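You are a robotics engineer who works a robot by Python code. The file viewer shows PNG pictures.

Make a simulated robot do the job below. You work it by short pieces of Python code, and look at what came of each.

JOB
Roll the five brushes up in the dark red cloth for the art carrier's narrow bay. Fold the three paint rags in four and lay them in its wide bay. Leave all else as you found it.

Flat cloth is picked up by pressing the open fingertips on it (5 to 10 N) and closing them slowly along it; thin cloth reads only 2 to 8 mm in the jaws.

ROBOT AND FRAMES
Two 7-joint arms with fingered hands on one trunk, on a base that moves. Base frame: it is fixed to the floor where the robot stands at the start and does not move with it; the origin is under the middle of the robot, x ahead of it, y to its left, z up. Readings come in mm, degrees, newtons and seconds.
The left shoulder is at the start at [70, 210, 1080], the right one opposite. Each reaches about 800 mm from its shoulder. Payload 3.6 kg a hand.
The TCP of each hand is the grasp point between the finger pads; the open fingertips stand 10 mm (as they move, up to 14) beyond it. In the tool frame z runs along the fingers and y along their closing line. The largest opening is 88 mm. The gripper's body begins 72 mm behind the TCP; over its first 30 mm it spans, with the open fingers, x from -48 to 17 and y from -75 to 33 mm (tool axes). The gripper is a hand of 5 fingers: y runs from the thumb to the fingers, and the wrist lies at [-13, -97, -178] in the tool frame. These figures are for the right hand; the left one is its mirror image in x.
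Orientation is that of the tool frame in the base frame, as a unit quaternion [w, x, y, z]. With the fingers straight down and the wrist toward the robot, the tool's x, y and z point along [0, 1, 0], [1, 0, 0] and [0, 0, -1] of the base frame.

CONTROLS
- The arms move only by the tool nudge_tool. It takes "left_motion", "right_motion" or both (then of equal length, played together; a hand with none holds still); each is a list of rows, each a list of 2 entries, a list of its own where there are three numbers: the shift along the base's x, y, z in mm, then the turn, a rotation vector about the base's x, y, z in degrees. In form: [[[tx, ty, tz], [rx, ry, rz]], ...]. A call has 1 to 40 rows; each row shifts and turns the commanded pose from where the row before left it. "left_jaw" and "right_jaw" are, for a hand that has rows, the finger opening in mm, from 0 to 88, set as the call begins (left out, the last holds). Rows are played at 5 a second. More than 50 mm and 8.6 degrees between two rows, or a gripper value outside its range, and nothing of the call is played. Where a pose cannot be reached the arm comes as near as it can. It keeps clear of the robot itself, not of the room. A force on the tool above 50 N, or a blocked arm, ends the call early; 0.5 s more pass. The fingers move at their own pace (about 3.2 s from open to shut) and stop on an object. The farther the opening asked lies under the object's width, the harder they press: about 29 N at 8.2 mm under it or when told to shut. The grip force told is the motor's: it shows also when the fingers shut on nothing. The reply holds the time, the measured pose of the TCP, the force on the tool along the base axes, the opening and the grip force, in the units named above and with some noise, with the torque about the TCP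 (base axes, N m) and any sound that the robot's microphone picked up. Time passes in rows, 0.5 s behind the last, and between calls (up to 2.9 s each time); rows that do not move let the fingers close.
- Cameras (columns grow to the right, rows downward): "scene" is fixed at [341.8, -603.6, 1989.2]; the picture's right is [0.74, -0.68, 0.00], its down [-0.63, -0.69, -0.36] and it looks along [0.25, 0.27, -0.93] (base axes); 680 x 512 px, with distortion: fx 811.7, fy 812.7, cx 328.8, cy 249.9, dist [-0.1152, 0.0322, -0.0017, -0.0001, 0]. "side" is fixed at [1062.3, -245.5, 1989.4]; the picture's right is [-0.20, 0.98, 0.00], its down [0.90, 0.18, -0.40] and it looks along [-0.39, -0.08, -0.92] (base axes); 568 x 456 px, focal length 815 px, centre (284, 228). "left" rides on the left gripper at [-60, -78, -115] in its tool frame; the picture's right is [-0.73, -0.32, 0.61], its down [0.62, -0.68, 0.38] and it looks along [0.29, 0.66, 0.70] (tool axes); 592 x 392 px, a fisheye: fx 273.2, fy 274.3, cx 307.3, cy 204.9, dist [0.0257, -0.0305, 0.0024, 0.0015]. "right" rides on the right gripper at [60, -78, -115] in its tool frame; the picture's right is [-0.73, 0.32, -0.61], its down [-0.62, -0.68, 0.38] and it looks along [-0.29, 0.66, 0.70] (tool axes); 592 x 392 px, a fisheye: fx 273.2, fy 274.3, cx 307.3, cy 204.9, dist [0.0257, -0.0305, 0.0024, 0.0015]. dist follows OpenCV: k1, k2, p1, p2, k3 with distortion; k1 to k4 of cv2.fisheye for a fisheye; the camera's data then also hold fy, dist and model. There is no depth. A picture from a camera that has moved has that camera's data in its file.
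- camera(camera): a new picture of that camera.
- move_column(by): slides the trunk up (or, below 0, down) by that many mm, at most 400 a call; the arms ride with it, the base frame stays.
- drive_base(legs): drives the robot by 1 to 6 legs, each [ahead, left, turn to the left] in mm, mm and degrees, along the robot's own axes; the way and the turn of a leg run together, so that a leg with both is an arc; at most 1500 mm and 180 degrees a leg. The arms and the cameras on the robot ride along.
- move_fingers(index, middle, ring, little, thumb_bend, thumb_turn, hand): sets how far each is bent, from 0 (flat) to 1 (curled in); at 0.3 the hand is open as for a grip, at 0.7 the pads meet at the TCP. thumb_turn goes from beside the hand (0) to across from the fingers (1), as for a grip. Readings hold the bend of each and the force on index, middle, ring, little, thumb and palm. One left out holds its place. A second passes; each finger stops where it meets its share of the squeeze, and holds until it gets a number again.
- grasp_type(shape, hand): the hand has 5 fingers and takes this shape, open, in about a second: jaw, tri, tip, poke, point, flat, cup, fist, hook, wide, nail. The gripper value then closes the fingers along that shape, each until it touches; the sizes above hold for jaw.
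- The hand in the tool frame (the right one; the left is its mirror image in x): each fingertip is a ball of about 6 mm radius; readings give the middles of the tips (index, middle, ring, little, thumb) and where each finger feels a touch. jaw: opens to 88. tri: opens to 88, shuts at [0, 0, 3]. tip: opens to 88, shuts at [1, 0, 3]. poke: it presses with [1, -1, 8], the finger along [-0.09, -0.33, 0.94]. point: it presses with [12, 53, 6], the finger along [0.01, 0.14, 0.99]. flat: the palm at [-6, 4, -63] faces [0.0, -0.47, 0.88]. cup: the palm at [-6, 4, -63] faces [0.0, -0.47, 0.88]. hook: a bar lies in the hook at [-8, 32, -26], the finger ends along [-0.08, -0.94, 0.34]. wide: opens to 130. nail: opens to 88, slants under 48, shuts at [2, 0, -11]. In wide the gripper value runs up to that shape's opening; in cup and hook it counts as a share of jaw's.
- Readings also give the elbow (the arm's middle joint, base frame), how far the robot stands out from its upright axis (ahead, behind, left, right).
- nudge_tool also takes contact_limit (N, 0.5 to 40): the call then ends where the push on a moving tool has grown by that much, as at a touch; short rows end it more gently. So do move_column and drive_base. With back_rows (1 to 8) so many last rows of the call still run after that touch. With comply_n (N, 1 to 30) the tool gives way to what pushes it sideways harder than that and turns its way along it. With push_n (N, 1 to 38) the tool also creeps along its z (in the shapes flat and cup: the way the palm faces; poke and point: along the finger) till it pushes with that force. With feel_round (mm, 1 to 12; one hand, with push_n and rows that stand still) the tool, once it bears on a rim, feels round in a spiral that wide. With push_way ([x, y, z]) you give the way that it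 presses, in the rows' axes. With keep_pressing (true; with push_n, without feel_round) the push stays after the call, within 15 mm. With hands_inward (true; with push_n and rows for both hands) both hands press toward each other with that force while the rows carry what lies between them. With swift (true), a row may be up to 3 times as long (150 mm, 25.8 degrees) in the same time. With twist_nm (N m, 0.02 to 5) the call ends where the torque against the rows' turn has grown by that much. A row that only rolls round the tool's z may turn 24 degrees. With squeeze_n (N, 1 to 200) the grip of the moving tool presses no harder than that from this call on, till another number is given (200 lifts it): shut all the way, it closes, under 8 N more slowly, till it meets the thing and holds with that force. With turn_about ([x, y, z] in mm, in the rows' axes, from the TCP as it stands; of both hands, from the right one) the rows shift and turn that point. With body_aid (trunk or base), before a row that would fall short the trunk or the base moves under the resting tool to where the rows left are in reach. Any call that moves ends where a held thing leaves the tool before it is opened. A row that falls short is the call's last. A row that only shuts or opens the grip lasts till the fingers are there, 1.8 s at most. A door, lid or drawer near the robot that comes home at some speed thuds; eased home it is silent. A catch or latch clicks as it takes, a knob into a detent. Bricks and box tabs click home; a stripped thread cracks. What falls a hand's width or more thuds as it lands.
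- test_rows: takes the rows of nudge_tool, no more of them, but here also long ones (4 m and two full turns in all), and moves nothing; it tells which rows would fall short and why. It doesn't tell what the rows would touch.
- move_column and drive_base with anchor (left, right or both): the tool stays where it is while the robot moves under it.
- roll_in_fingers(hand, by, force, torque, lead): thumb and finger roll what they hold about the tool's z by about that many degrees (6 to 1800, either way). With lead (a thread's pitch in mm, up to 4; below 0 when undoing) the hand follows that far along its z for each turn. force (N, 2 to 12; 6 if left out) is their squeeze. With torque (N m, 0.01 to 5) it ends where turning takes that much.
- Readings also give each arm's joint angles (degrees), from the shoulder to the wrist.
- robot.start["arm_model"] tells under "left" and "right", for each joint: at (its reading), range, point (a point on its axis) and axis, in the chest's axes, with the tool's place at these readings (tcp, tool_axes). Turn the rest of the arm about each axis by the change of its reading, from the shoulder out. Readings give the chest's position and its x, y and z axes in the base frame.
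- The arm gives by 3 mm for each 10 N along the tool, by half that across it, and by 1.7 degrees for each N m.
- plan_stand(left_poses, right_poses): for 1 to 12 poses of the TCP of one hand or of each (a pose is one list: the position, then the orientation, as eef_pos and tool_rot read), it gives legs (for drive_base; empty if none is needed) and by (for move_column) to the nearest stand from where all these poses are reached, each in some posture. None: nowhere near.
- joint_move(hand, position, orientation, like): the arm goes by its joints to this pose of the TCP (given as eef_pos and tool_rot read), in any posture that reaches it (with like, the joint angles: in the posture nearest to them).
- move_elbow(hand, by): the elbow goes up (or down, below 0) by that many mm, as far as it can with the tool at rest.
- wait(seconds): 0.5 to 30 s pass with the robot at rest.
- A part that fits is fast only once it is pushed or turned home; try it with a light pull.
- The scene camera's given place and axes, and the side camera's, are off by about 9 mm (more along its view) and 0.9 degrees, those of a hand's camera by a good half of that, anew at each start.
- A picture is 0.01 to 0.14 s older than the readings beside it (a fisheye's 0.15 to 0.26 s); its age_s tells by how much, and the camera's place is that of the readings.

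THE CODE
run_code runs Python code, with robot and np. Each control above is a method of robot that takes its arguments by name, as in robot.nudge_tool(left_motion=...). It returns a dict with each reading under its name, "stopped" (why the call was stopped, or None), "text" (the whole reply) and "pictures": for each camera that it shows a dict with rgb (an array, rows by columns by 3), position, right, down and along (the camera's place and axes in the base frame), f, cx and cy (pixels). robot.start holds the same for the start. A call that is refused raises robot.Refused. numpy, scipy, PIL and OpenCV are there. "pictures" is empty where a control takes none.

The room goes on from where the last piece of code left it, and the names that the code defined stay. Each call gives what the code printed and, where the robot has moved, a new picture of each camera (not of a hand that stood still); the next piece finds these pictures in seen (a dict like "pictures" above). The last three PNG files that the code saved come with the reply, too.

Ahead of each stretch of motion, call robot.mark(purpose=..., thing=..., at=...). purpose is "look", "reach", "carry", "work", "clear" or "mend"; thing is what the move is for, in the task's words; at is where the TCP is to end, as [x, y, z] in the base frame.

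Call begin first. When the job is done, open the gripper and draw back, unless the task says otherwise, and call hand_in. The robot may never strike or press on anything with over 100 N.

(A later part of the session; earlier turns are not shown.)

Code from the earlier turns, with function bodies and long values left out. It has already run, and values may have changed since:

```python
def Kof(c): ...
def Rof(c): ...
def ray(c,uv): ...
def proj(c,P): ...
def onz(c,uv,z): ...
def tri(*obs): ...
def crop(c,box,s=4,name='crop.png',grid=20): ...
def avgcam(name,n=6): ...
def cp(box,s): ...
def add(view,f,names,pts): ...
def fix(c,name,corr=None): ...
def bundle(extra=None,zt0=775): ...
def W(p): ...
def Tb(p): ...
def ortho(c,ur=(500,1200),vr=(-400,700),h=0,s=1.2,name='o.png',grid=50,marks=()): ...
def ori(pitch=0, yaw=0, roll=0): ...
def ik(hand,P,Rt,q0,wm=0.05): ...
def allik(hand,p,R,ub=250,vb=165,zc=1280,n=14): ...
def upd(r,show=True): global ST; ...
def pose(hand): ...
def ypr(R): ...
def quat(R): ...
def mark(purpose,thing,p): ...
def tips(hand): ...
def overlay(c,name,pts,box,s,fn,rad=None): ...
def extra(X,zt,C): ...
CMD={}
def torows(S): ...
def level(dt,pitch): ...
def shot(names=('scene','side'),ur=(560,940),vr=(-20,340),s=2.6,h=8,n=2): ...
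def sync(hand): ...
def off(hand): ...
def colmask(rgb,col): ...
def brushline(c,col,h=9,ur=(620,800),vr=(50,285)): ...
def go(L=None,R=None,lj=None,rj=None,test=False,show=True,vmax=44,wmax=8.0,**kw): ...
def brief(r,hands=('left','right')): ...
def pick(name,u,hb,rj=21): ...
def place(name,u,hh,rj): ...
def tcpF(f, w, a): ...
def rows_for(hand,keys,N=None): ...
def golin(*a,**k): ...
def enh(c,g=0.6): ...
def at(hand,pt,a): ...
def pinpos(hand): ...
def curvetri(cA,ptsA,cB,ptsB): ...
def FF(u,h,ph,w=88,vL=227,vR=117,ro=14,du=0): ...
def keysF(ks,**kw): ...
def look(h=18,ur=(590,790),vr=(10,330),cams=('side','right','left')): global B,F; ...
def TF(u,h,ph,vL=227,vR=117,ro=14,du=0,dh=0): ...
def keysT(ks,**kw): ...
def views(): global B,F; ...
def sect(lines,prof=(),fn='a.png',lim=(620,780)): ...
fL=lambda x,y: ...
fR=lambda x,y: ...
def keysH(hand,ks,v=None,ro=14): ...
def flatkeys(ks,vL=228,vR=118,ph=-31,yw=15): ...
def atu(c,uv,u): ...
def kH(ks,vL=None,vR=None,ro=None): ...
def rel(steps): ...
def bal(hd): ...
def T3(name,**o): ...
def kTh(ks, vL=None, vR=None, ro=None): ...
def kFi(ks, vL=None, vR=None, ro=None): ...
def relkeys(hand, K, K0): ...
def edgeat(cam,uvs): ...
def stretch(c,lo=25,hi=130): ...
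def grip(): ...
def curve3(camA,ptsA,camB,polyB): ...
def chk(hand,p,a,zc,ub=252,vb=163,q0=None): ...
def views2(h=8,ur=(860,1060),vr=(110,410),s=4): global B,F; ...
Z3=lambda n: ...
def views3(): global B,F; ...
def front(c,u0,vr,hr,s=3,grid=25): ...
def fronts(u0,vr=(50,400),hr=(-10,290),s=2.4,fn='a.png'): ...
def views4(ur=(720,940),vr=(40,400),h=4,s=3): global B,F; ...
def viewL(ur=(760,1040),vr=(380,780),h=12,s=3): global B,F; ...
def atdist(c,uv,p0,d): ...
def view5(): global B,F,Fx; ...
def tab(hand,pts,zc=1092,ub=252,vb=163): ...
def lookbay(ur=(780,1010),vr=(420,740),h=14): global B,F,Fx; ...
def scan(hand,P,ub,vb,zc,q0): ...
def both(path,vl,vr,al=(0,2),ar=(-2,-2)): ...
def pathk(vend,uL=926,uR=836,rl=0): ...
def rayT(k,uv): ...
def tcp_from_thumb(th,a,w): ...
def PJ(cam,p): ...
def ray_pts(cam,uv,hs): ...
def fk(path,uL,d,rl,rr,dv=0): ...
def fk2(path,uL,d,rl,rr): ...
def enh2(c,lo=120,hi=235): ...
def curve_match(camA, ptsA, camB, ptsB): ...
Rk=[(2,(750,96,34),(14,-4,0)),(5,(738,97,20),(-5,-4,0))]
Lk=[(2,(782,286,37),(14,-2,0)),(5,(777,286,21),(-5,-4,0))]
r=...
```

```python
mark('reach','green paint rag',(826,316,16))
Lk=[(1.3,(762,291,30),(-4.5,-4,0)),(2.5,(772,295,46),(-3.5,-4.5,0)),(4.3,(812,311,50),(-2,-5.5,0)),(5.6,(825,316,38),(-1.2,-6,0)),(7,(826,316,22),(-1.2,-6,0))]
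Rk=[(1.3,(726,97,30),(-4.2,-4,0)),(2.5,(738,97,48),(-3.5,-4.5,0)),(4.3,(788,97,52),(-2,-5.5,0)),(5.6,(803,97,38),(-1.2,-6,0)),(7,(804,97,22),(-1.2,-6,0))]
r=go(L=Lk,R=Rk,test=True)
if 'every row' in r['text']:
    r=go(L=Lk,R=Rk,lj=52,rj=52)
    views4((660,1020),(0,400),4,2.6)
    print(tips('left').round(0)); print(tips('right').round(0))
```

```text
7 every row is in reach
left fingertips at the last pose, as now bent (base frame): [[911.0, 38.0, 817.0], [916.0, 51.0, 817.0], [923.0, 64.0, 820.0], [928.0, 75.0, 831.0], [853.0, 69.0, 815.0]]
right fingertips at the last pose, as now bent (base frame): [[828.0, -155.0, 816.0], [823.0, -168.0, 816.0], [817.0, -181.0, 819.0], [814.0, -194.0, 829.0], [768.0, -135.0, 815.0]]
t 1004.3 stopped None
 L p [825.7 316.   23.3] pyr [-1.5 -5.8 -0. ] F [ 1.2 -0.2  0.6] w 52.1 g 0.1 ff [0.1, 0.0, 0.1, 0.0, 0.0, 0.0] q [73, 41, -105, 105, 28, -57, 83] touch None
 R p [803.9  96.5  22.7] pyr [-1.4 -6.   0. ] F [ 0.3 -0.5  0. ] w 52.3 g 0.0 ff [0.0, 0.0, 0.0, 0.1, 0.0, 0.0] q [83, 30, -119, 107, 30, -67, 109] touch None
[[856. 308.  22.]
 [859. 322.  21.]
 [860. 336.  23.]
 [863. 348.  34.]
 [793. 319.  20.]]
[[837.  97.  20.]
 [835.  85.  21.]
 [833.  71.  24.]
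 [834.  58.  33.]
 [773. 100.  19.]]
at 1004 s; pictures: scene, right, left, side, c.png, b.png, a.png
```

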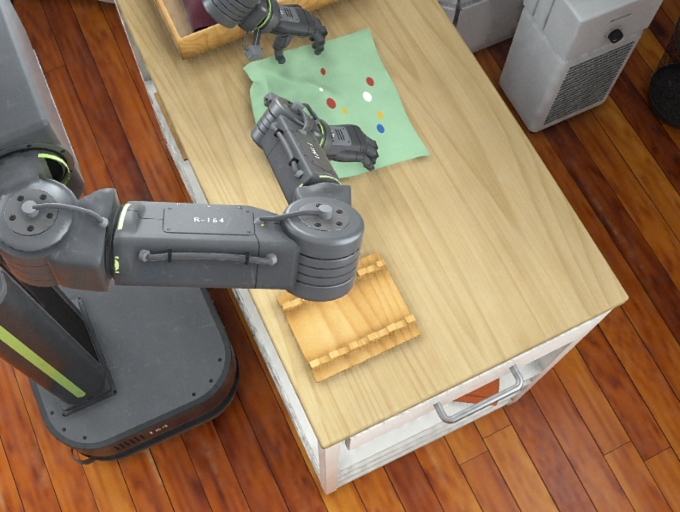

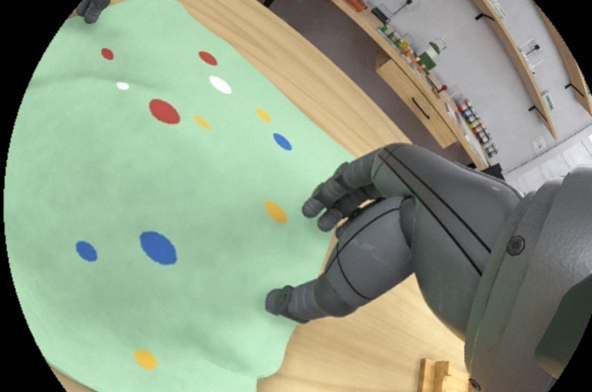

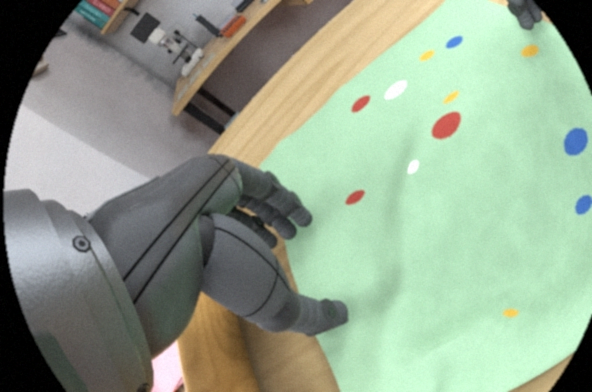

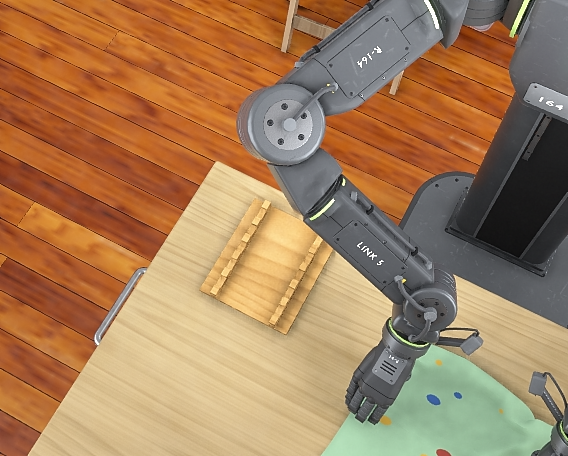

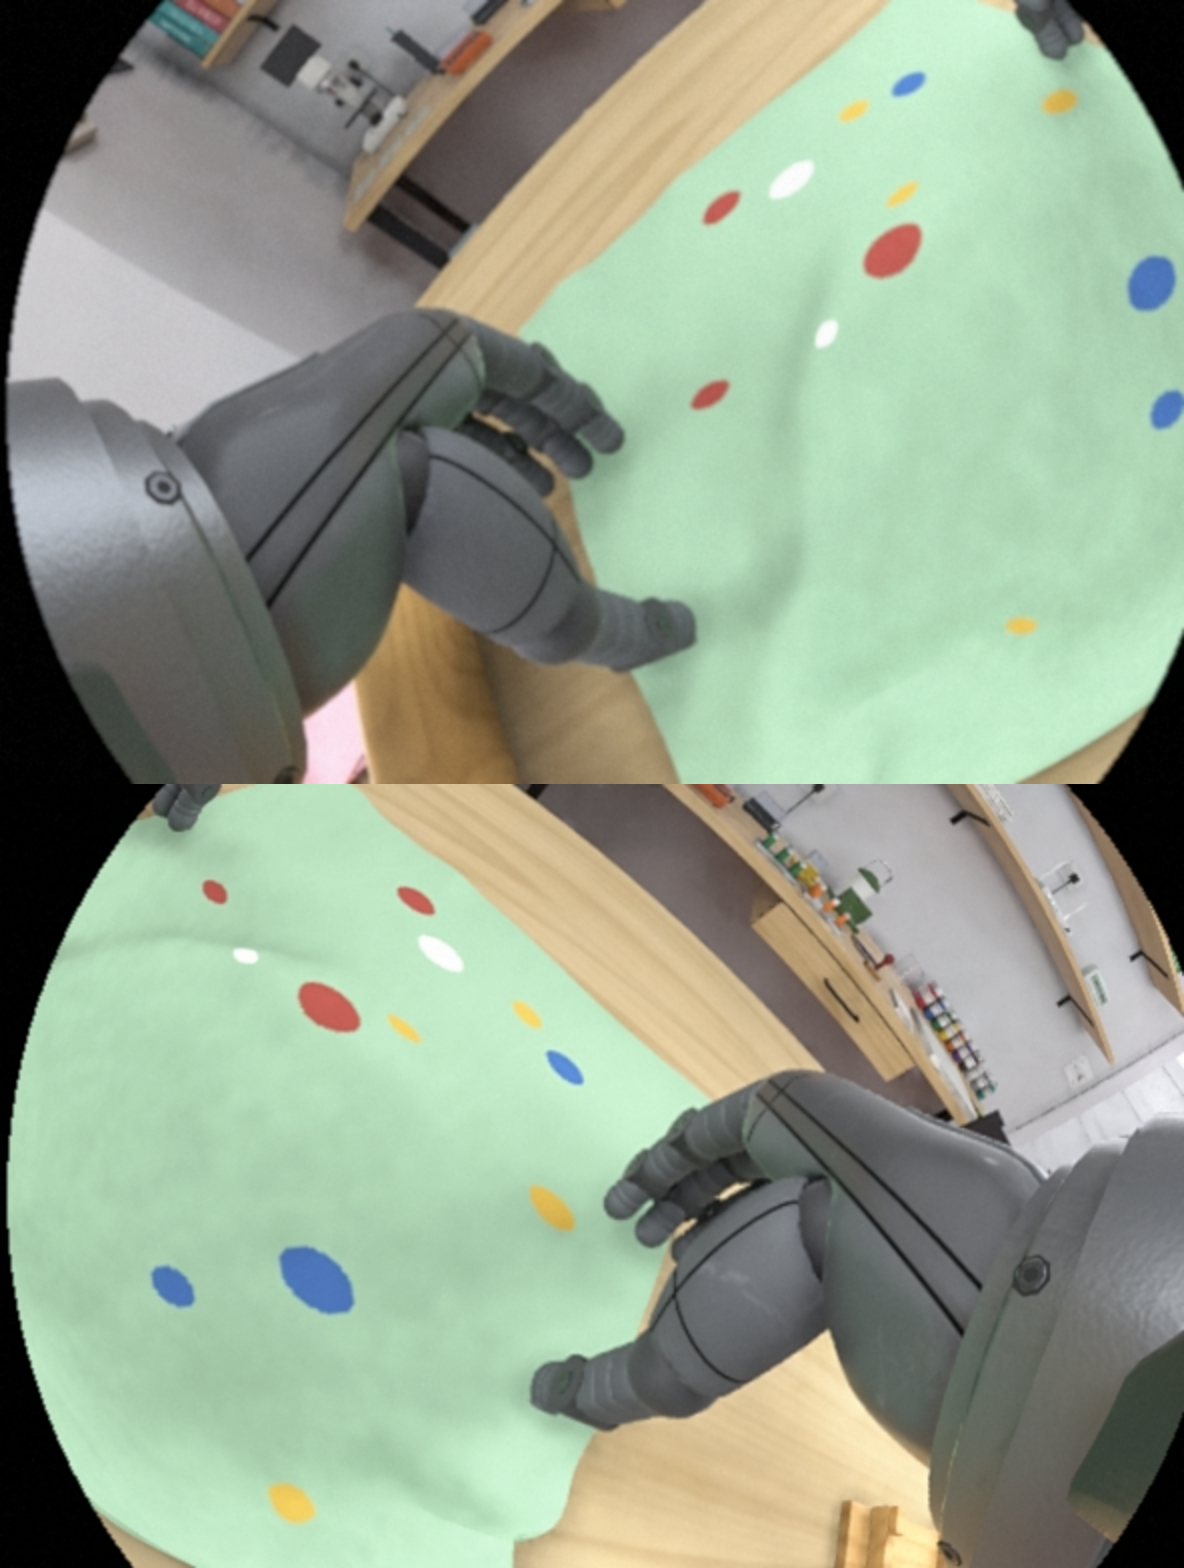

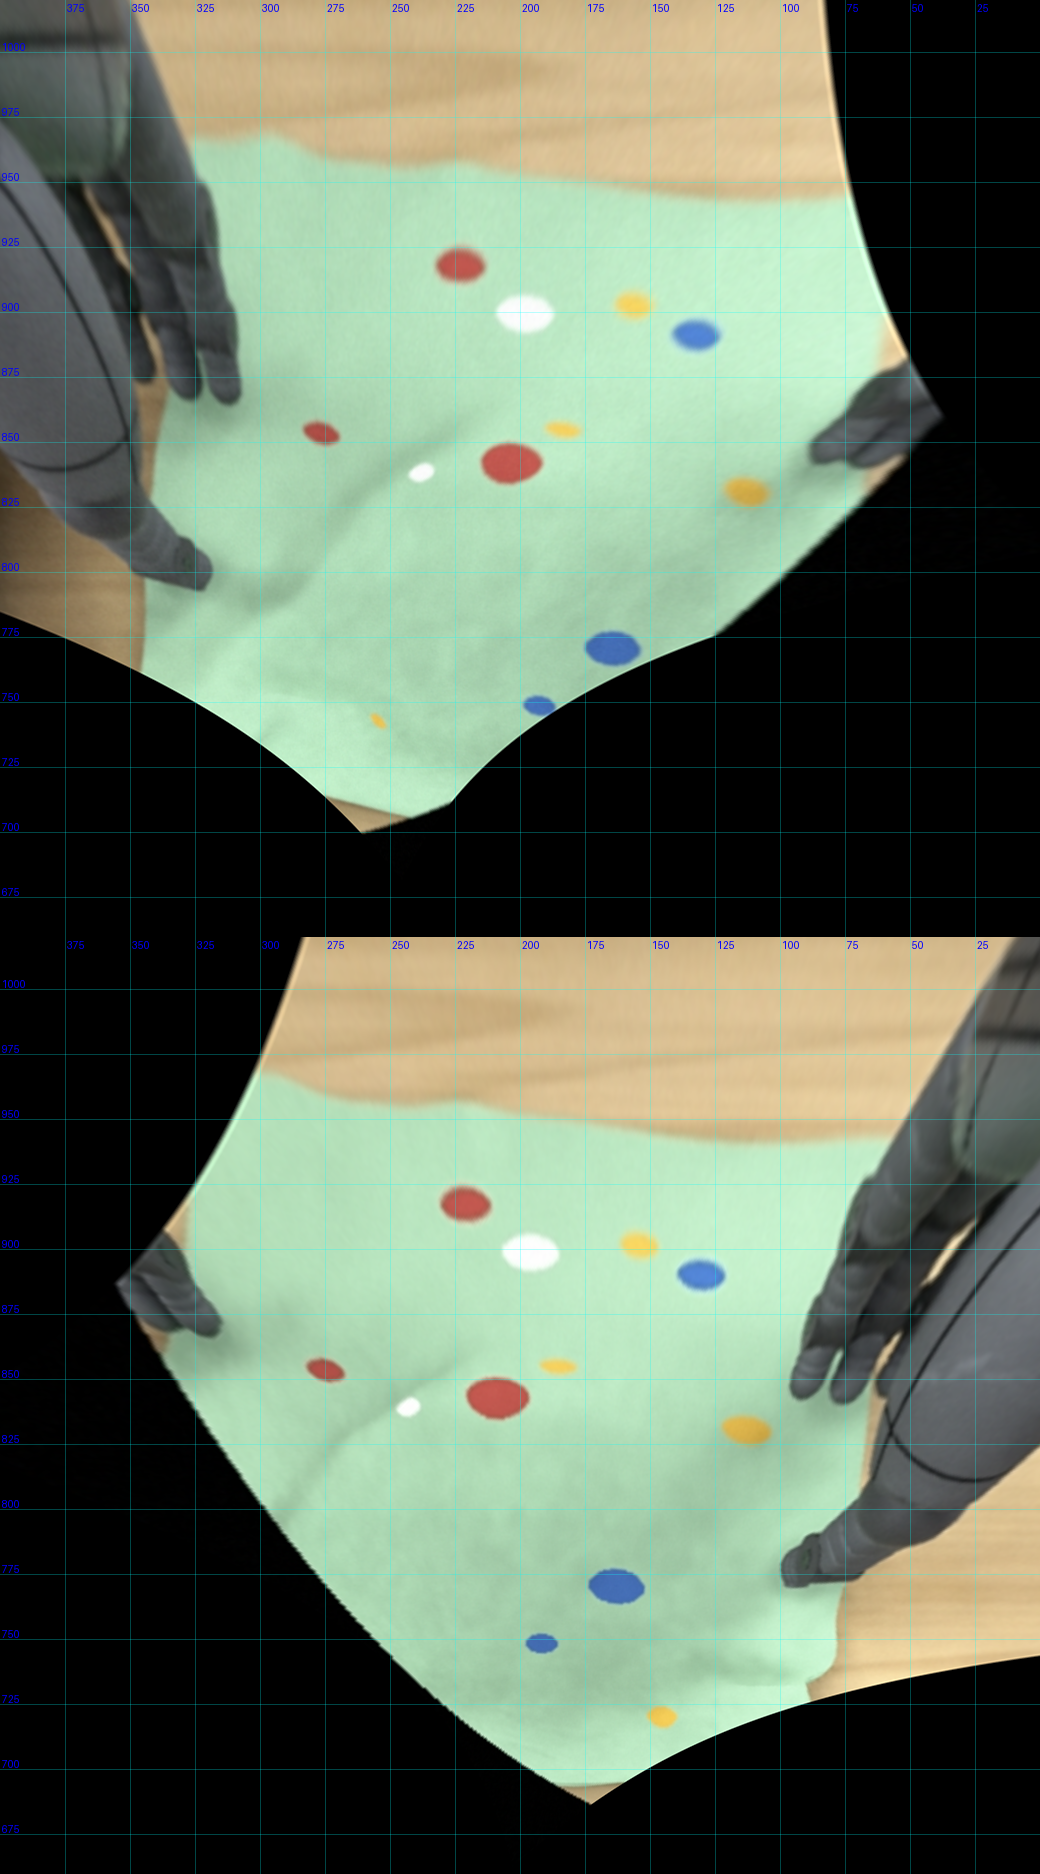

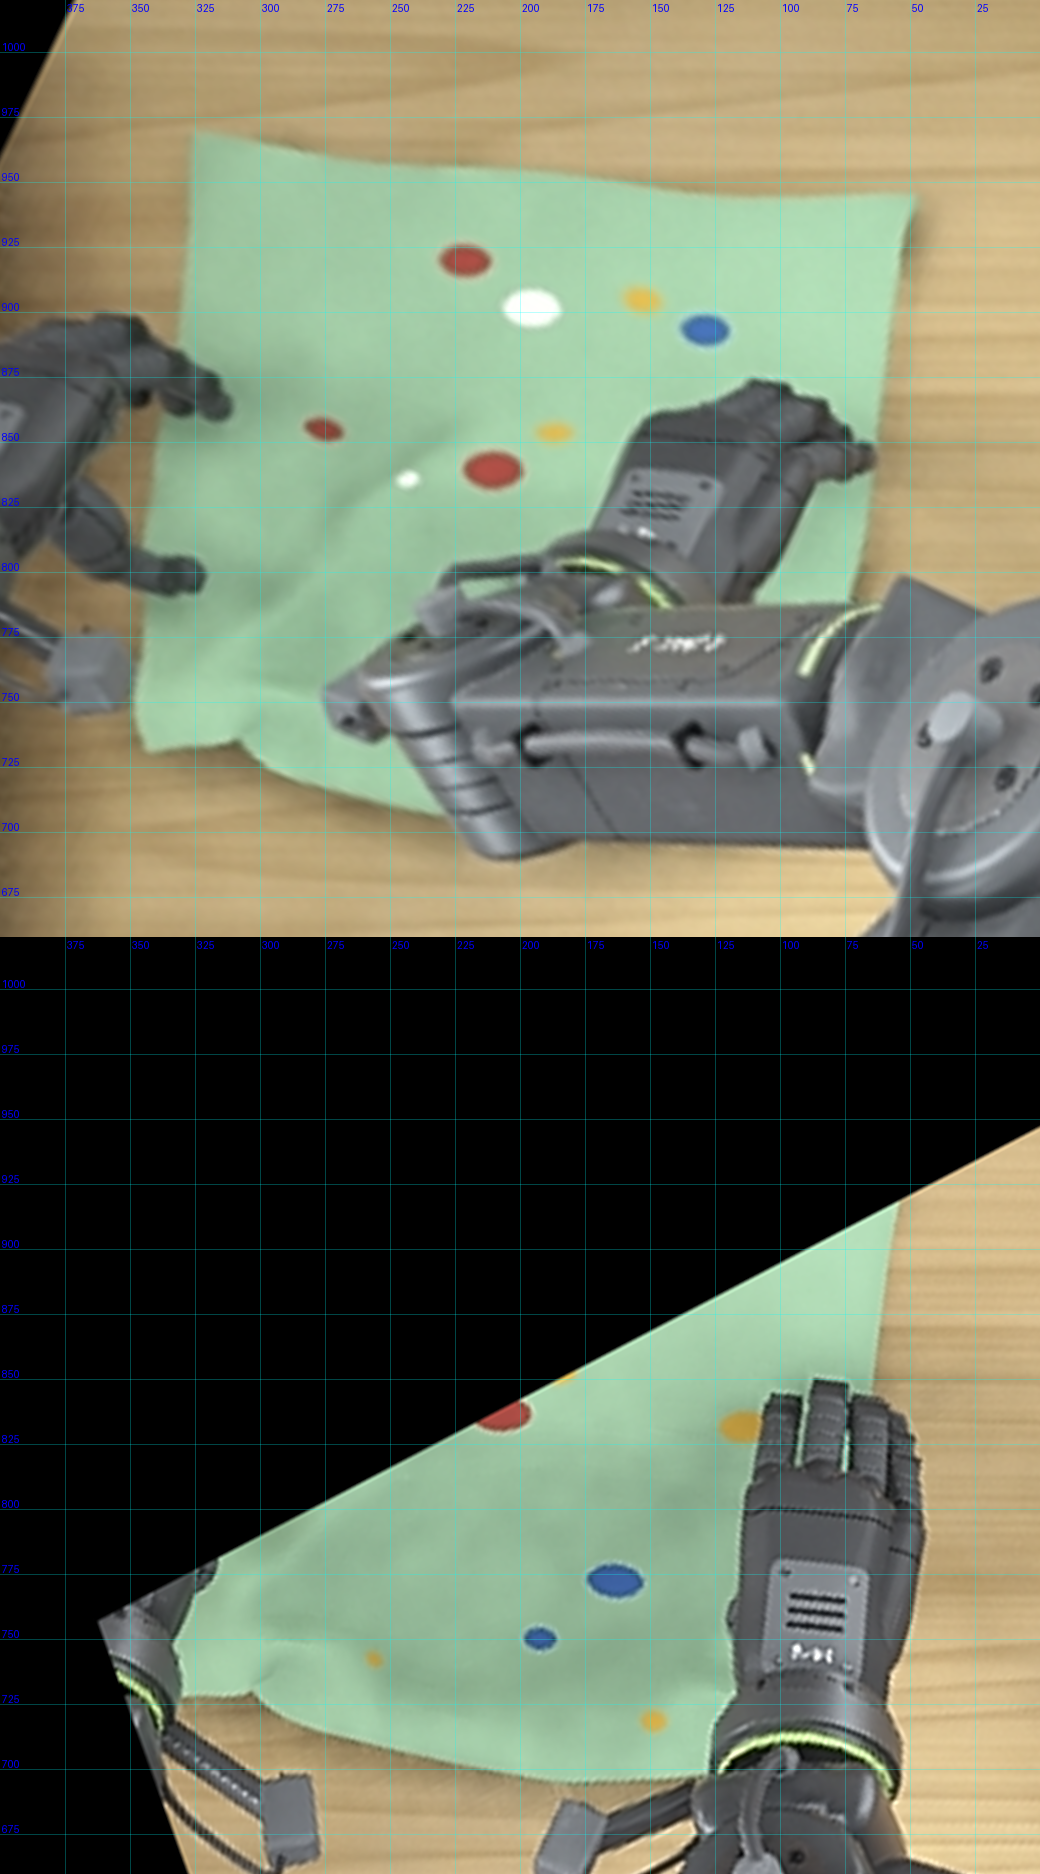

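```python
mark('reach','green paint rag',(826,316,15))
rows=rel([(0,0,-3),(0,0,-2)])+Z3(5)
r=robot.nudge_tool(left_motion=rows,right_motion=rows,left_jaw=52,right_jaw=52,push_n=7,push_way=[0,0,-1]); upd(r); sync('left'); sync('right')
print(tips('left').round(1)); print(tips('right').round(1))
```

```text
t 1006.2 stopped None
 L p [825.1 315.3  15.2] pyr [-1.2 -5.8  0. ] F [ 1.  -0.4  5.6] w 51.6 g 0.1 ff [0.0, 0.0, 0.0, 0.0, 0.0, 0.0] q [72, 41, -104, 104, 27, -57, 83] touch None
 R p [803.7  96.4  14.7] pyr [-1.2 -5.9  0.2] F [ 1.1 -1.5  7.3] w 51.4 g 0.1 ff [0.0, 0.1, 0.1, 0.1, 0.1, 0.1] q [82, 29, -119, 106, 30, -66, 109] touch None
[[855.3 307.3  13.4]
 [858.1 321.1  12.5]
 [859.  334.9  15.2]
 [862.7 347.7  25.7]
 [792.6 318.1  12.1]]
[[836.4  96.9  12.3]
 [835.2  84.5  12.7]
 [832.4  70.5  15.4]
 [833.6  57.6  24.3]
 [770.7 100.   12.3]]
at 1006 s; pictures: scene, right, left, side
```

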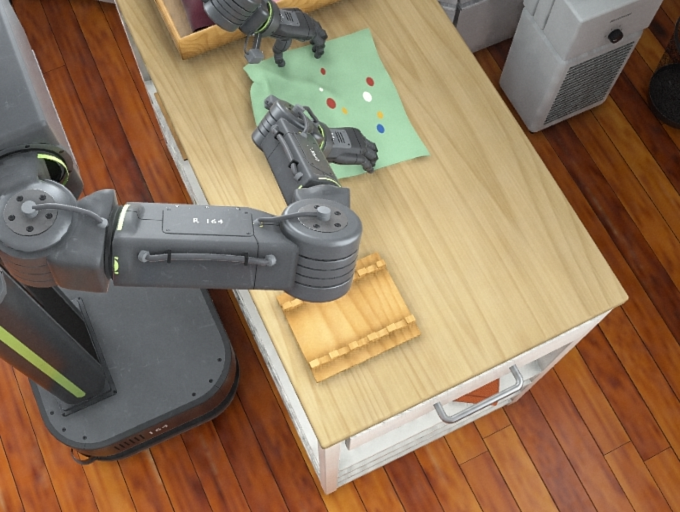

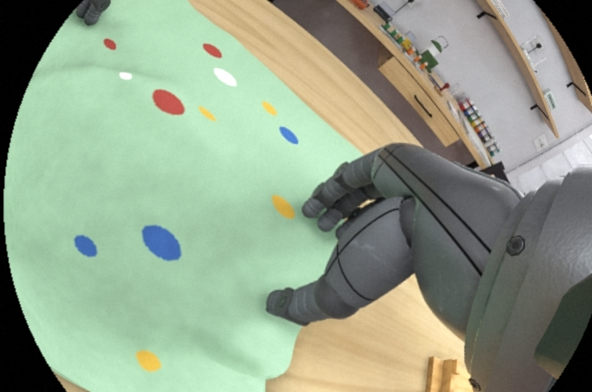

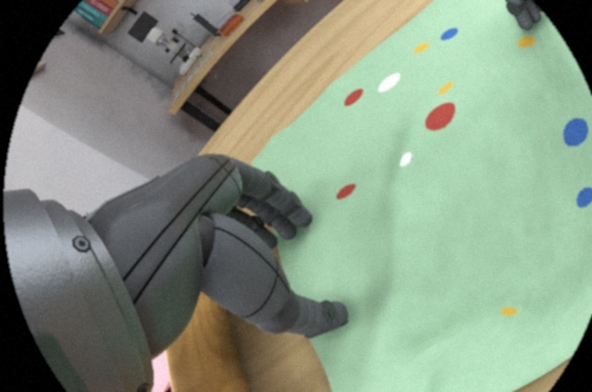

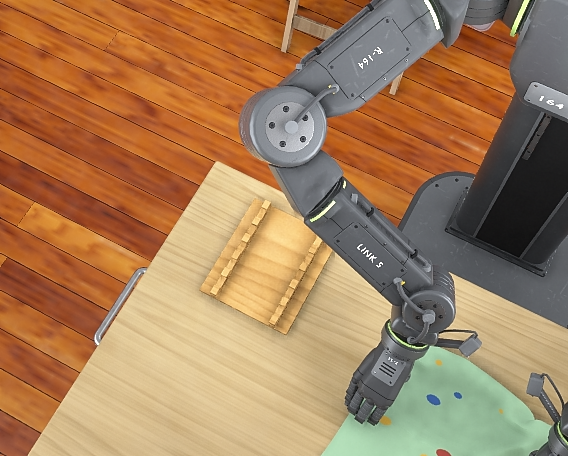

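```python
mark('work','green paint rag',(825,315,15))
r=robot.nudge_tool(left_motion=Z3(7),right_motion=Z3(7),left_jaw=8,right_jaw=8,push_n=7,push_way=[0,0,-1]); upd(r); sync('left'); sync('right')
print(tips('left').round(1)); print(tips('right').round(1))
views4((660,1020),(0,400),4,2.6)
```

```text
t 1009.1 stopped None
 L p [826.  315.4  15. ] pyr [-1.7 -5.8  0. ] F [ 1.5 -0.7  6.5] w 1.0 g 0.2 ff [0.0, 0.1, 0.0, 0.1, 0.0, 0.0] q [71, 41, -104, 104, 27, -57, 83] touch None
 R p [804.   96.4  14.4] pyr [-1.6 -6.   0.2] F [ 1.5 -0.2  6.7] w 2.6 g 1.3 ff [0.0, 0.1, 0.0, 0.0, 0.0, 0.0] q [82, 29, -119, 106, 29, -67, 109] touch None
[[828.6 310.2  11. ]
 [831.2 323.7  11.5]
 [826.9 338.8  14.4]
 [829.4 351.2  25.2]
 [816.3 315.7  12.4]]
[[807.5 101.1  10. ]
 [807.5  86.7  11.7]
 [800.9  74.1  13.8]
 [800.4  60.7  23.9]
 [794.6  98.   11.9]]
at 1009 s; pictures: scene, right, left, side, c.png, b.png, a.png
```

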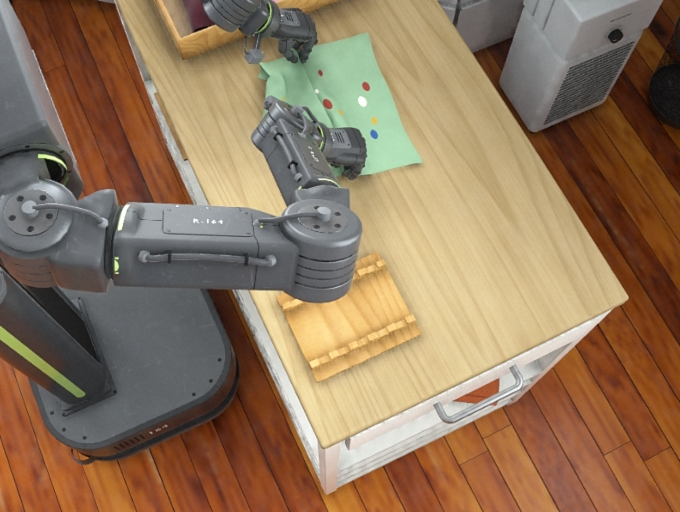

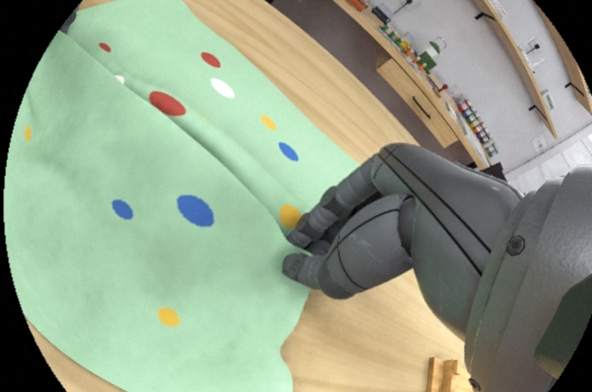

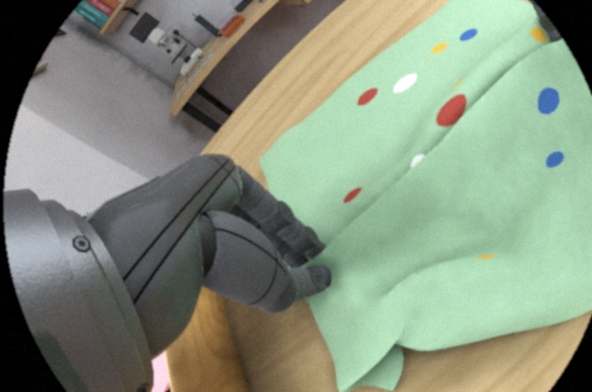

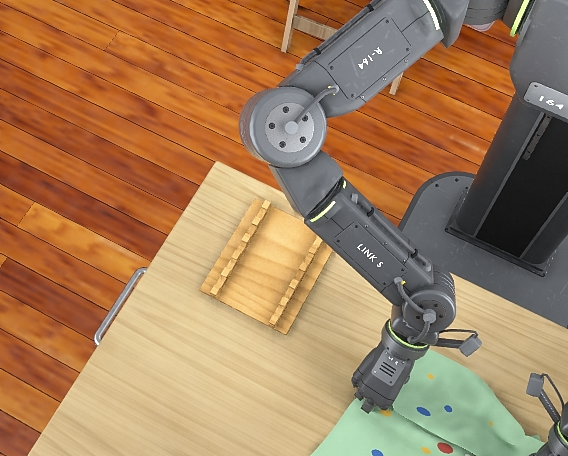

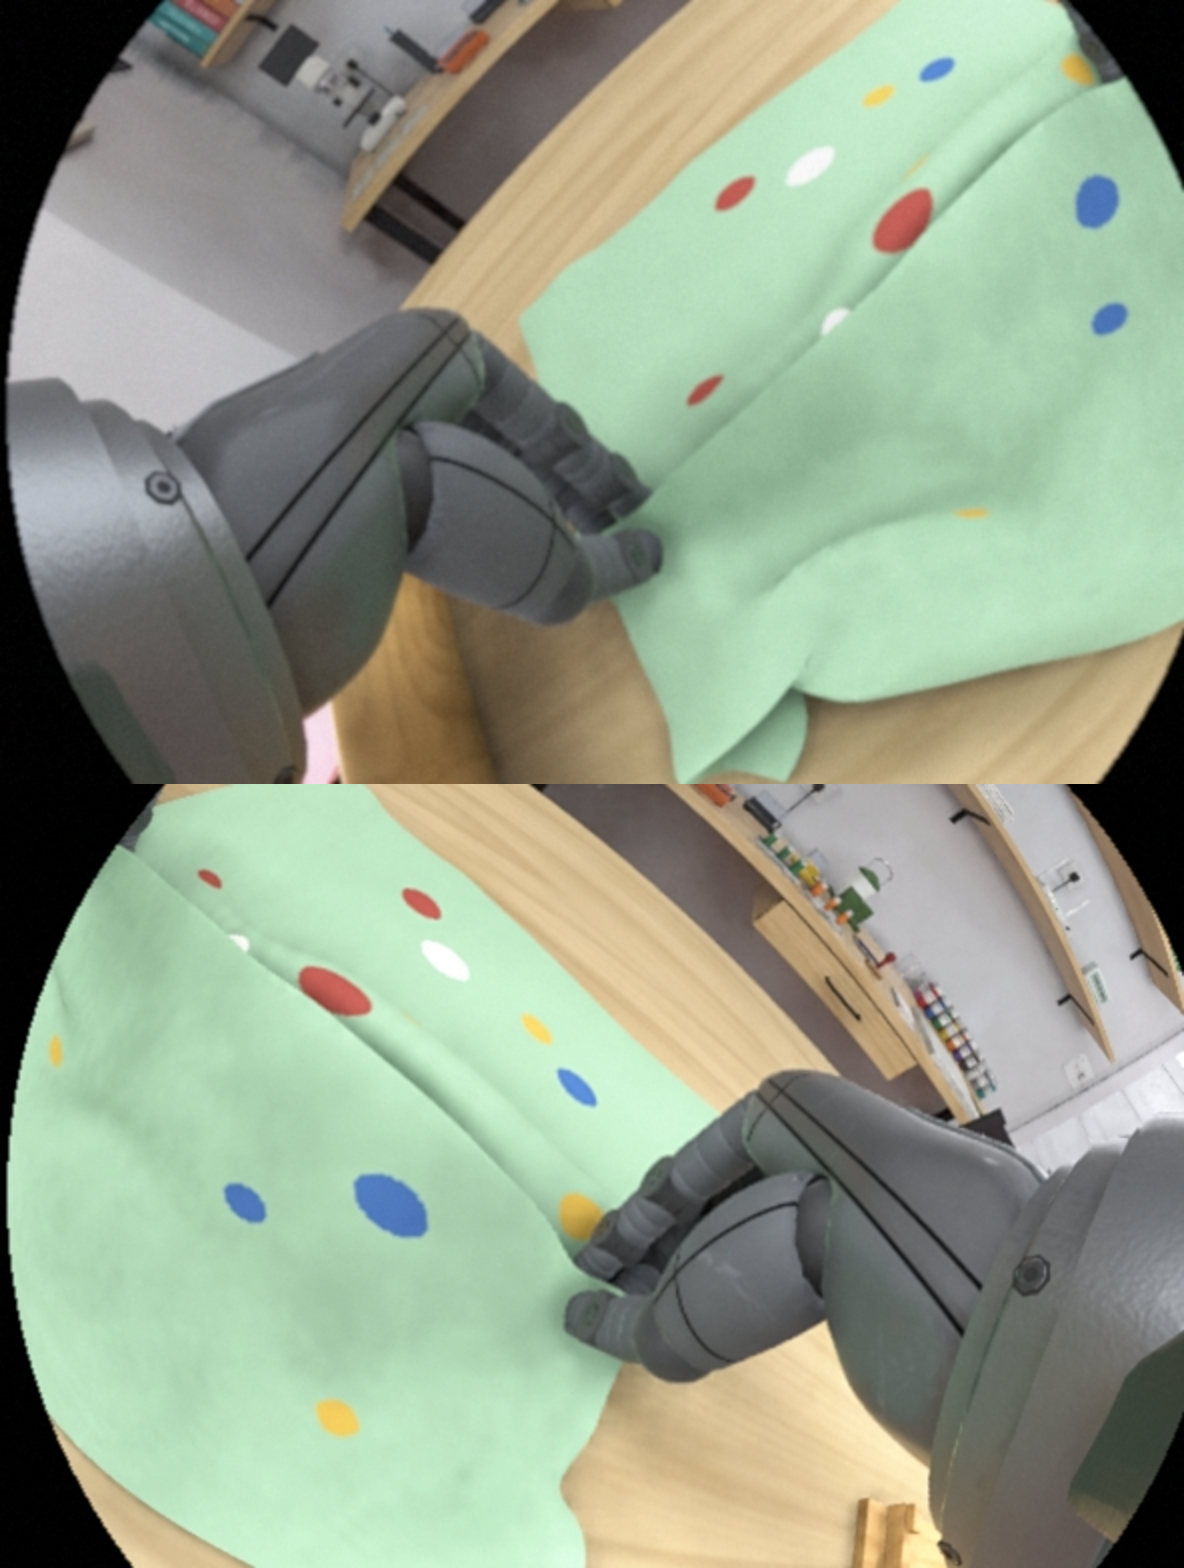

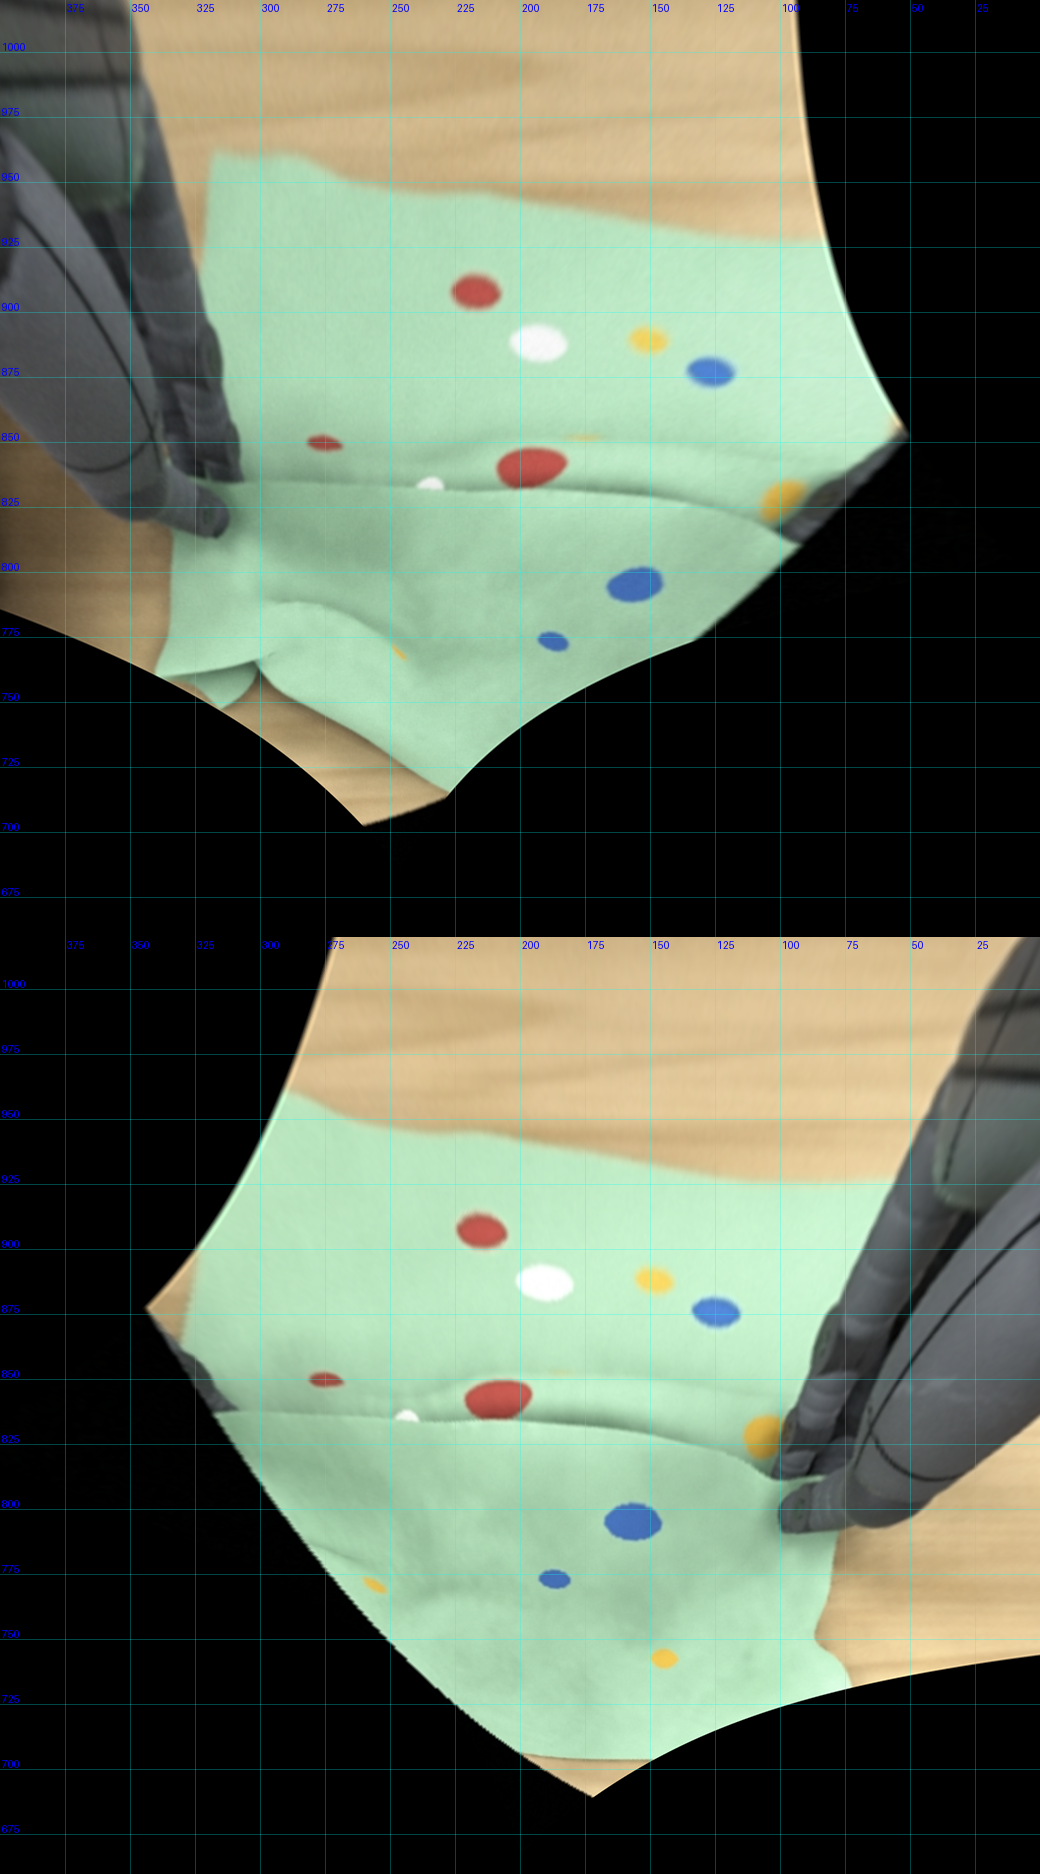

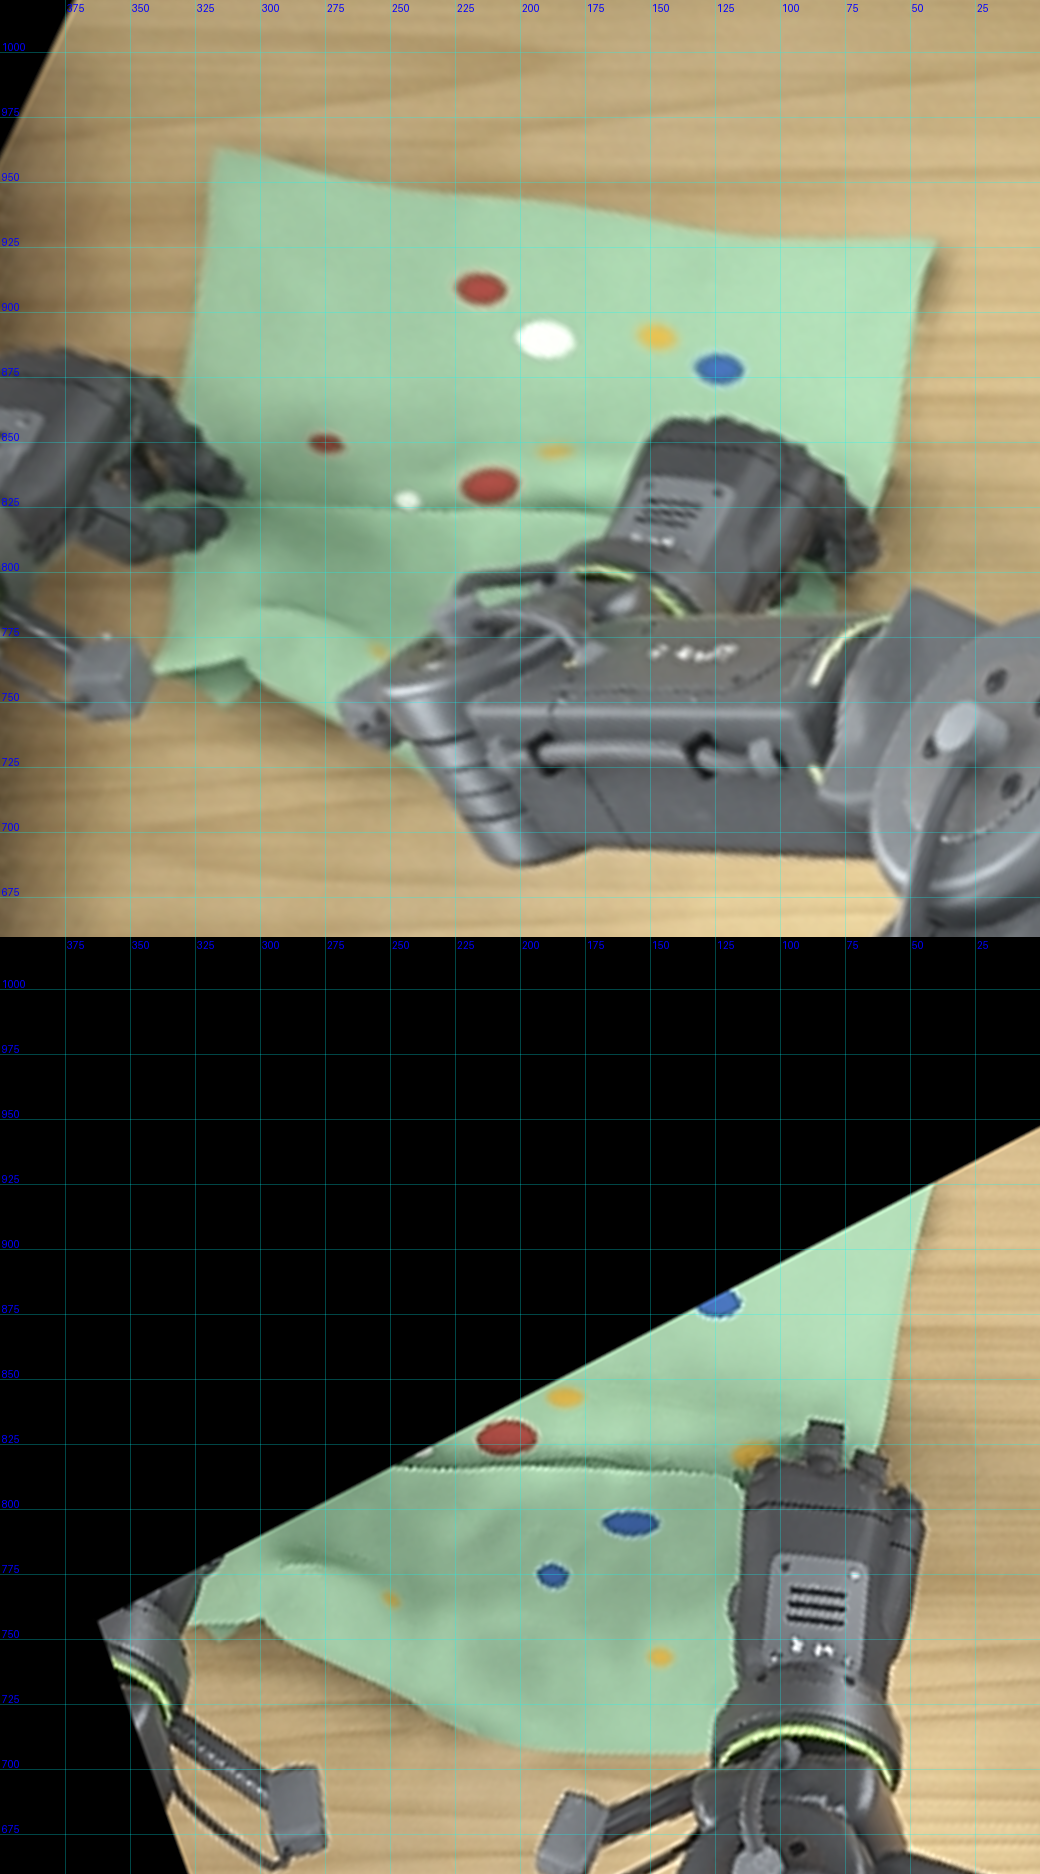

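```python
mark('work','green paint rag',(815,318,70))
rows=rel([(0,0,0.7),(0,0,0.7)])+Z3(3)
r=robot.nudge_tool(left_motion=rows,right_motion=rows,left_jaw=0,right_jaw=0); upd(r); sync('left'); sync('right')
print(CMD)
```

```text
t 1010.6 stopped None
 L p [825.5 315.7  15.6] pyr [-1.7 -5.8  0. ] F [ 0.6 -0.6  5.1] w 0.0 g 29.2 ff [0.0, 0.0, 0.1, 0.0, 0.1, 0.0] q [71, 41, -104, 104, 27, -57, 83] touch None
 R p [803.6  96.3  14.8] pyr [-1.6 -6.   0.2] F [ 0.3 -0.3  5.8] w 0.0 g 28.8 ff [0.0, 0.0, 0.1, 0.1, 0.1, 0.0] q [82, 29, -119, 106, 29, -67, 109] touch None
{'left': (array([825.5, 315.7,  13.6]), array([-1.7, -5.8,  0. ])), 'right': (array([803.6,  96.3,  12.5]), array([-1.6, -6. ,  0.2]))}
at 1011 s; pictures: scene, side
```

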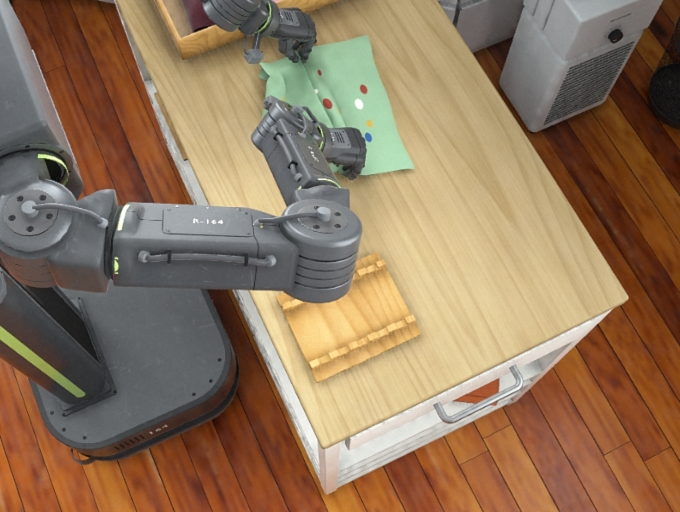

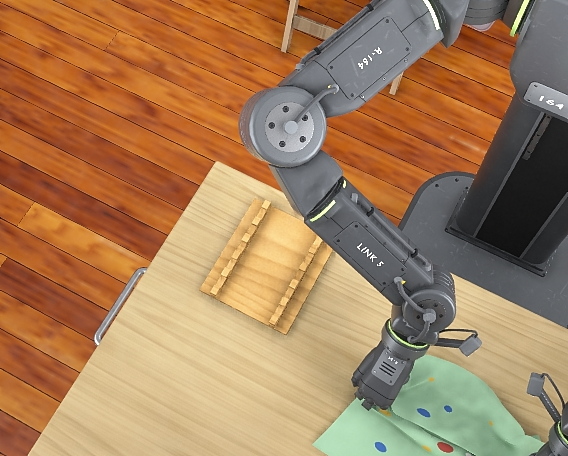

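```python
views4((660,1020),(0,400),4,2.6)
```

```text
at 1011 s; pictures: c.png, b.png, a.png
```

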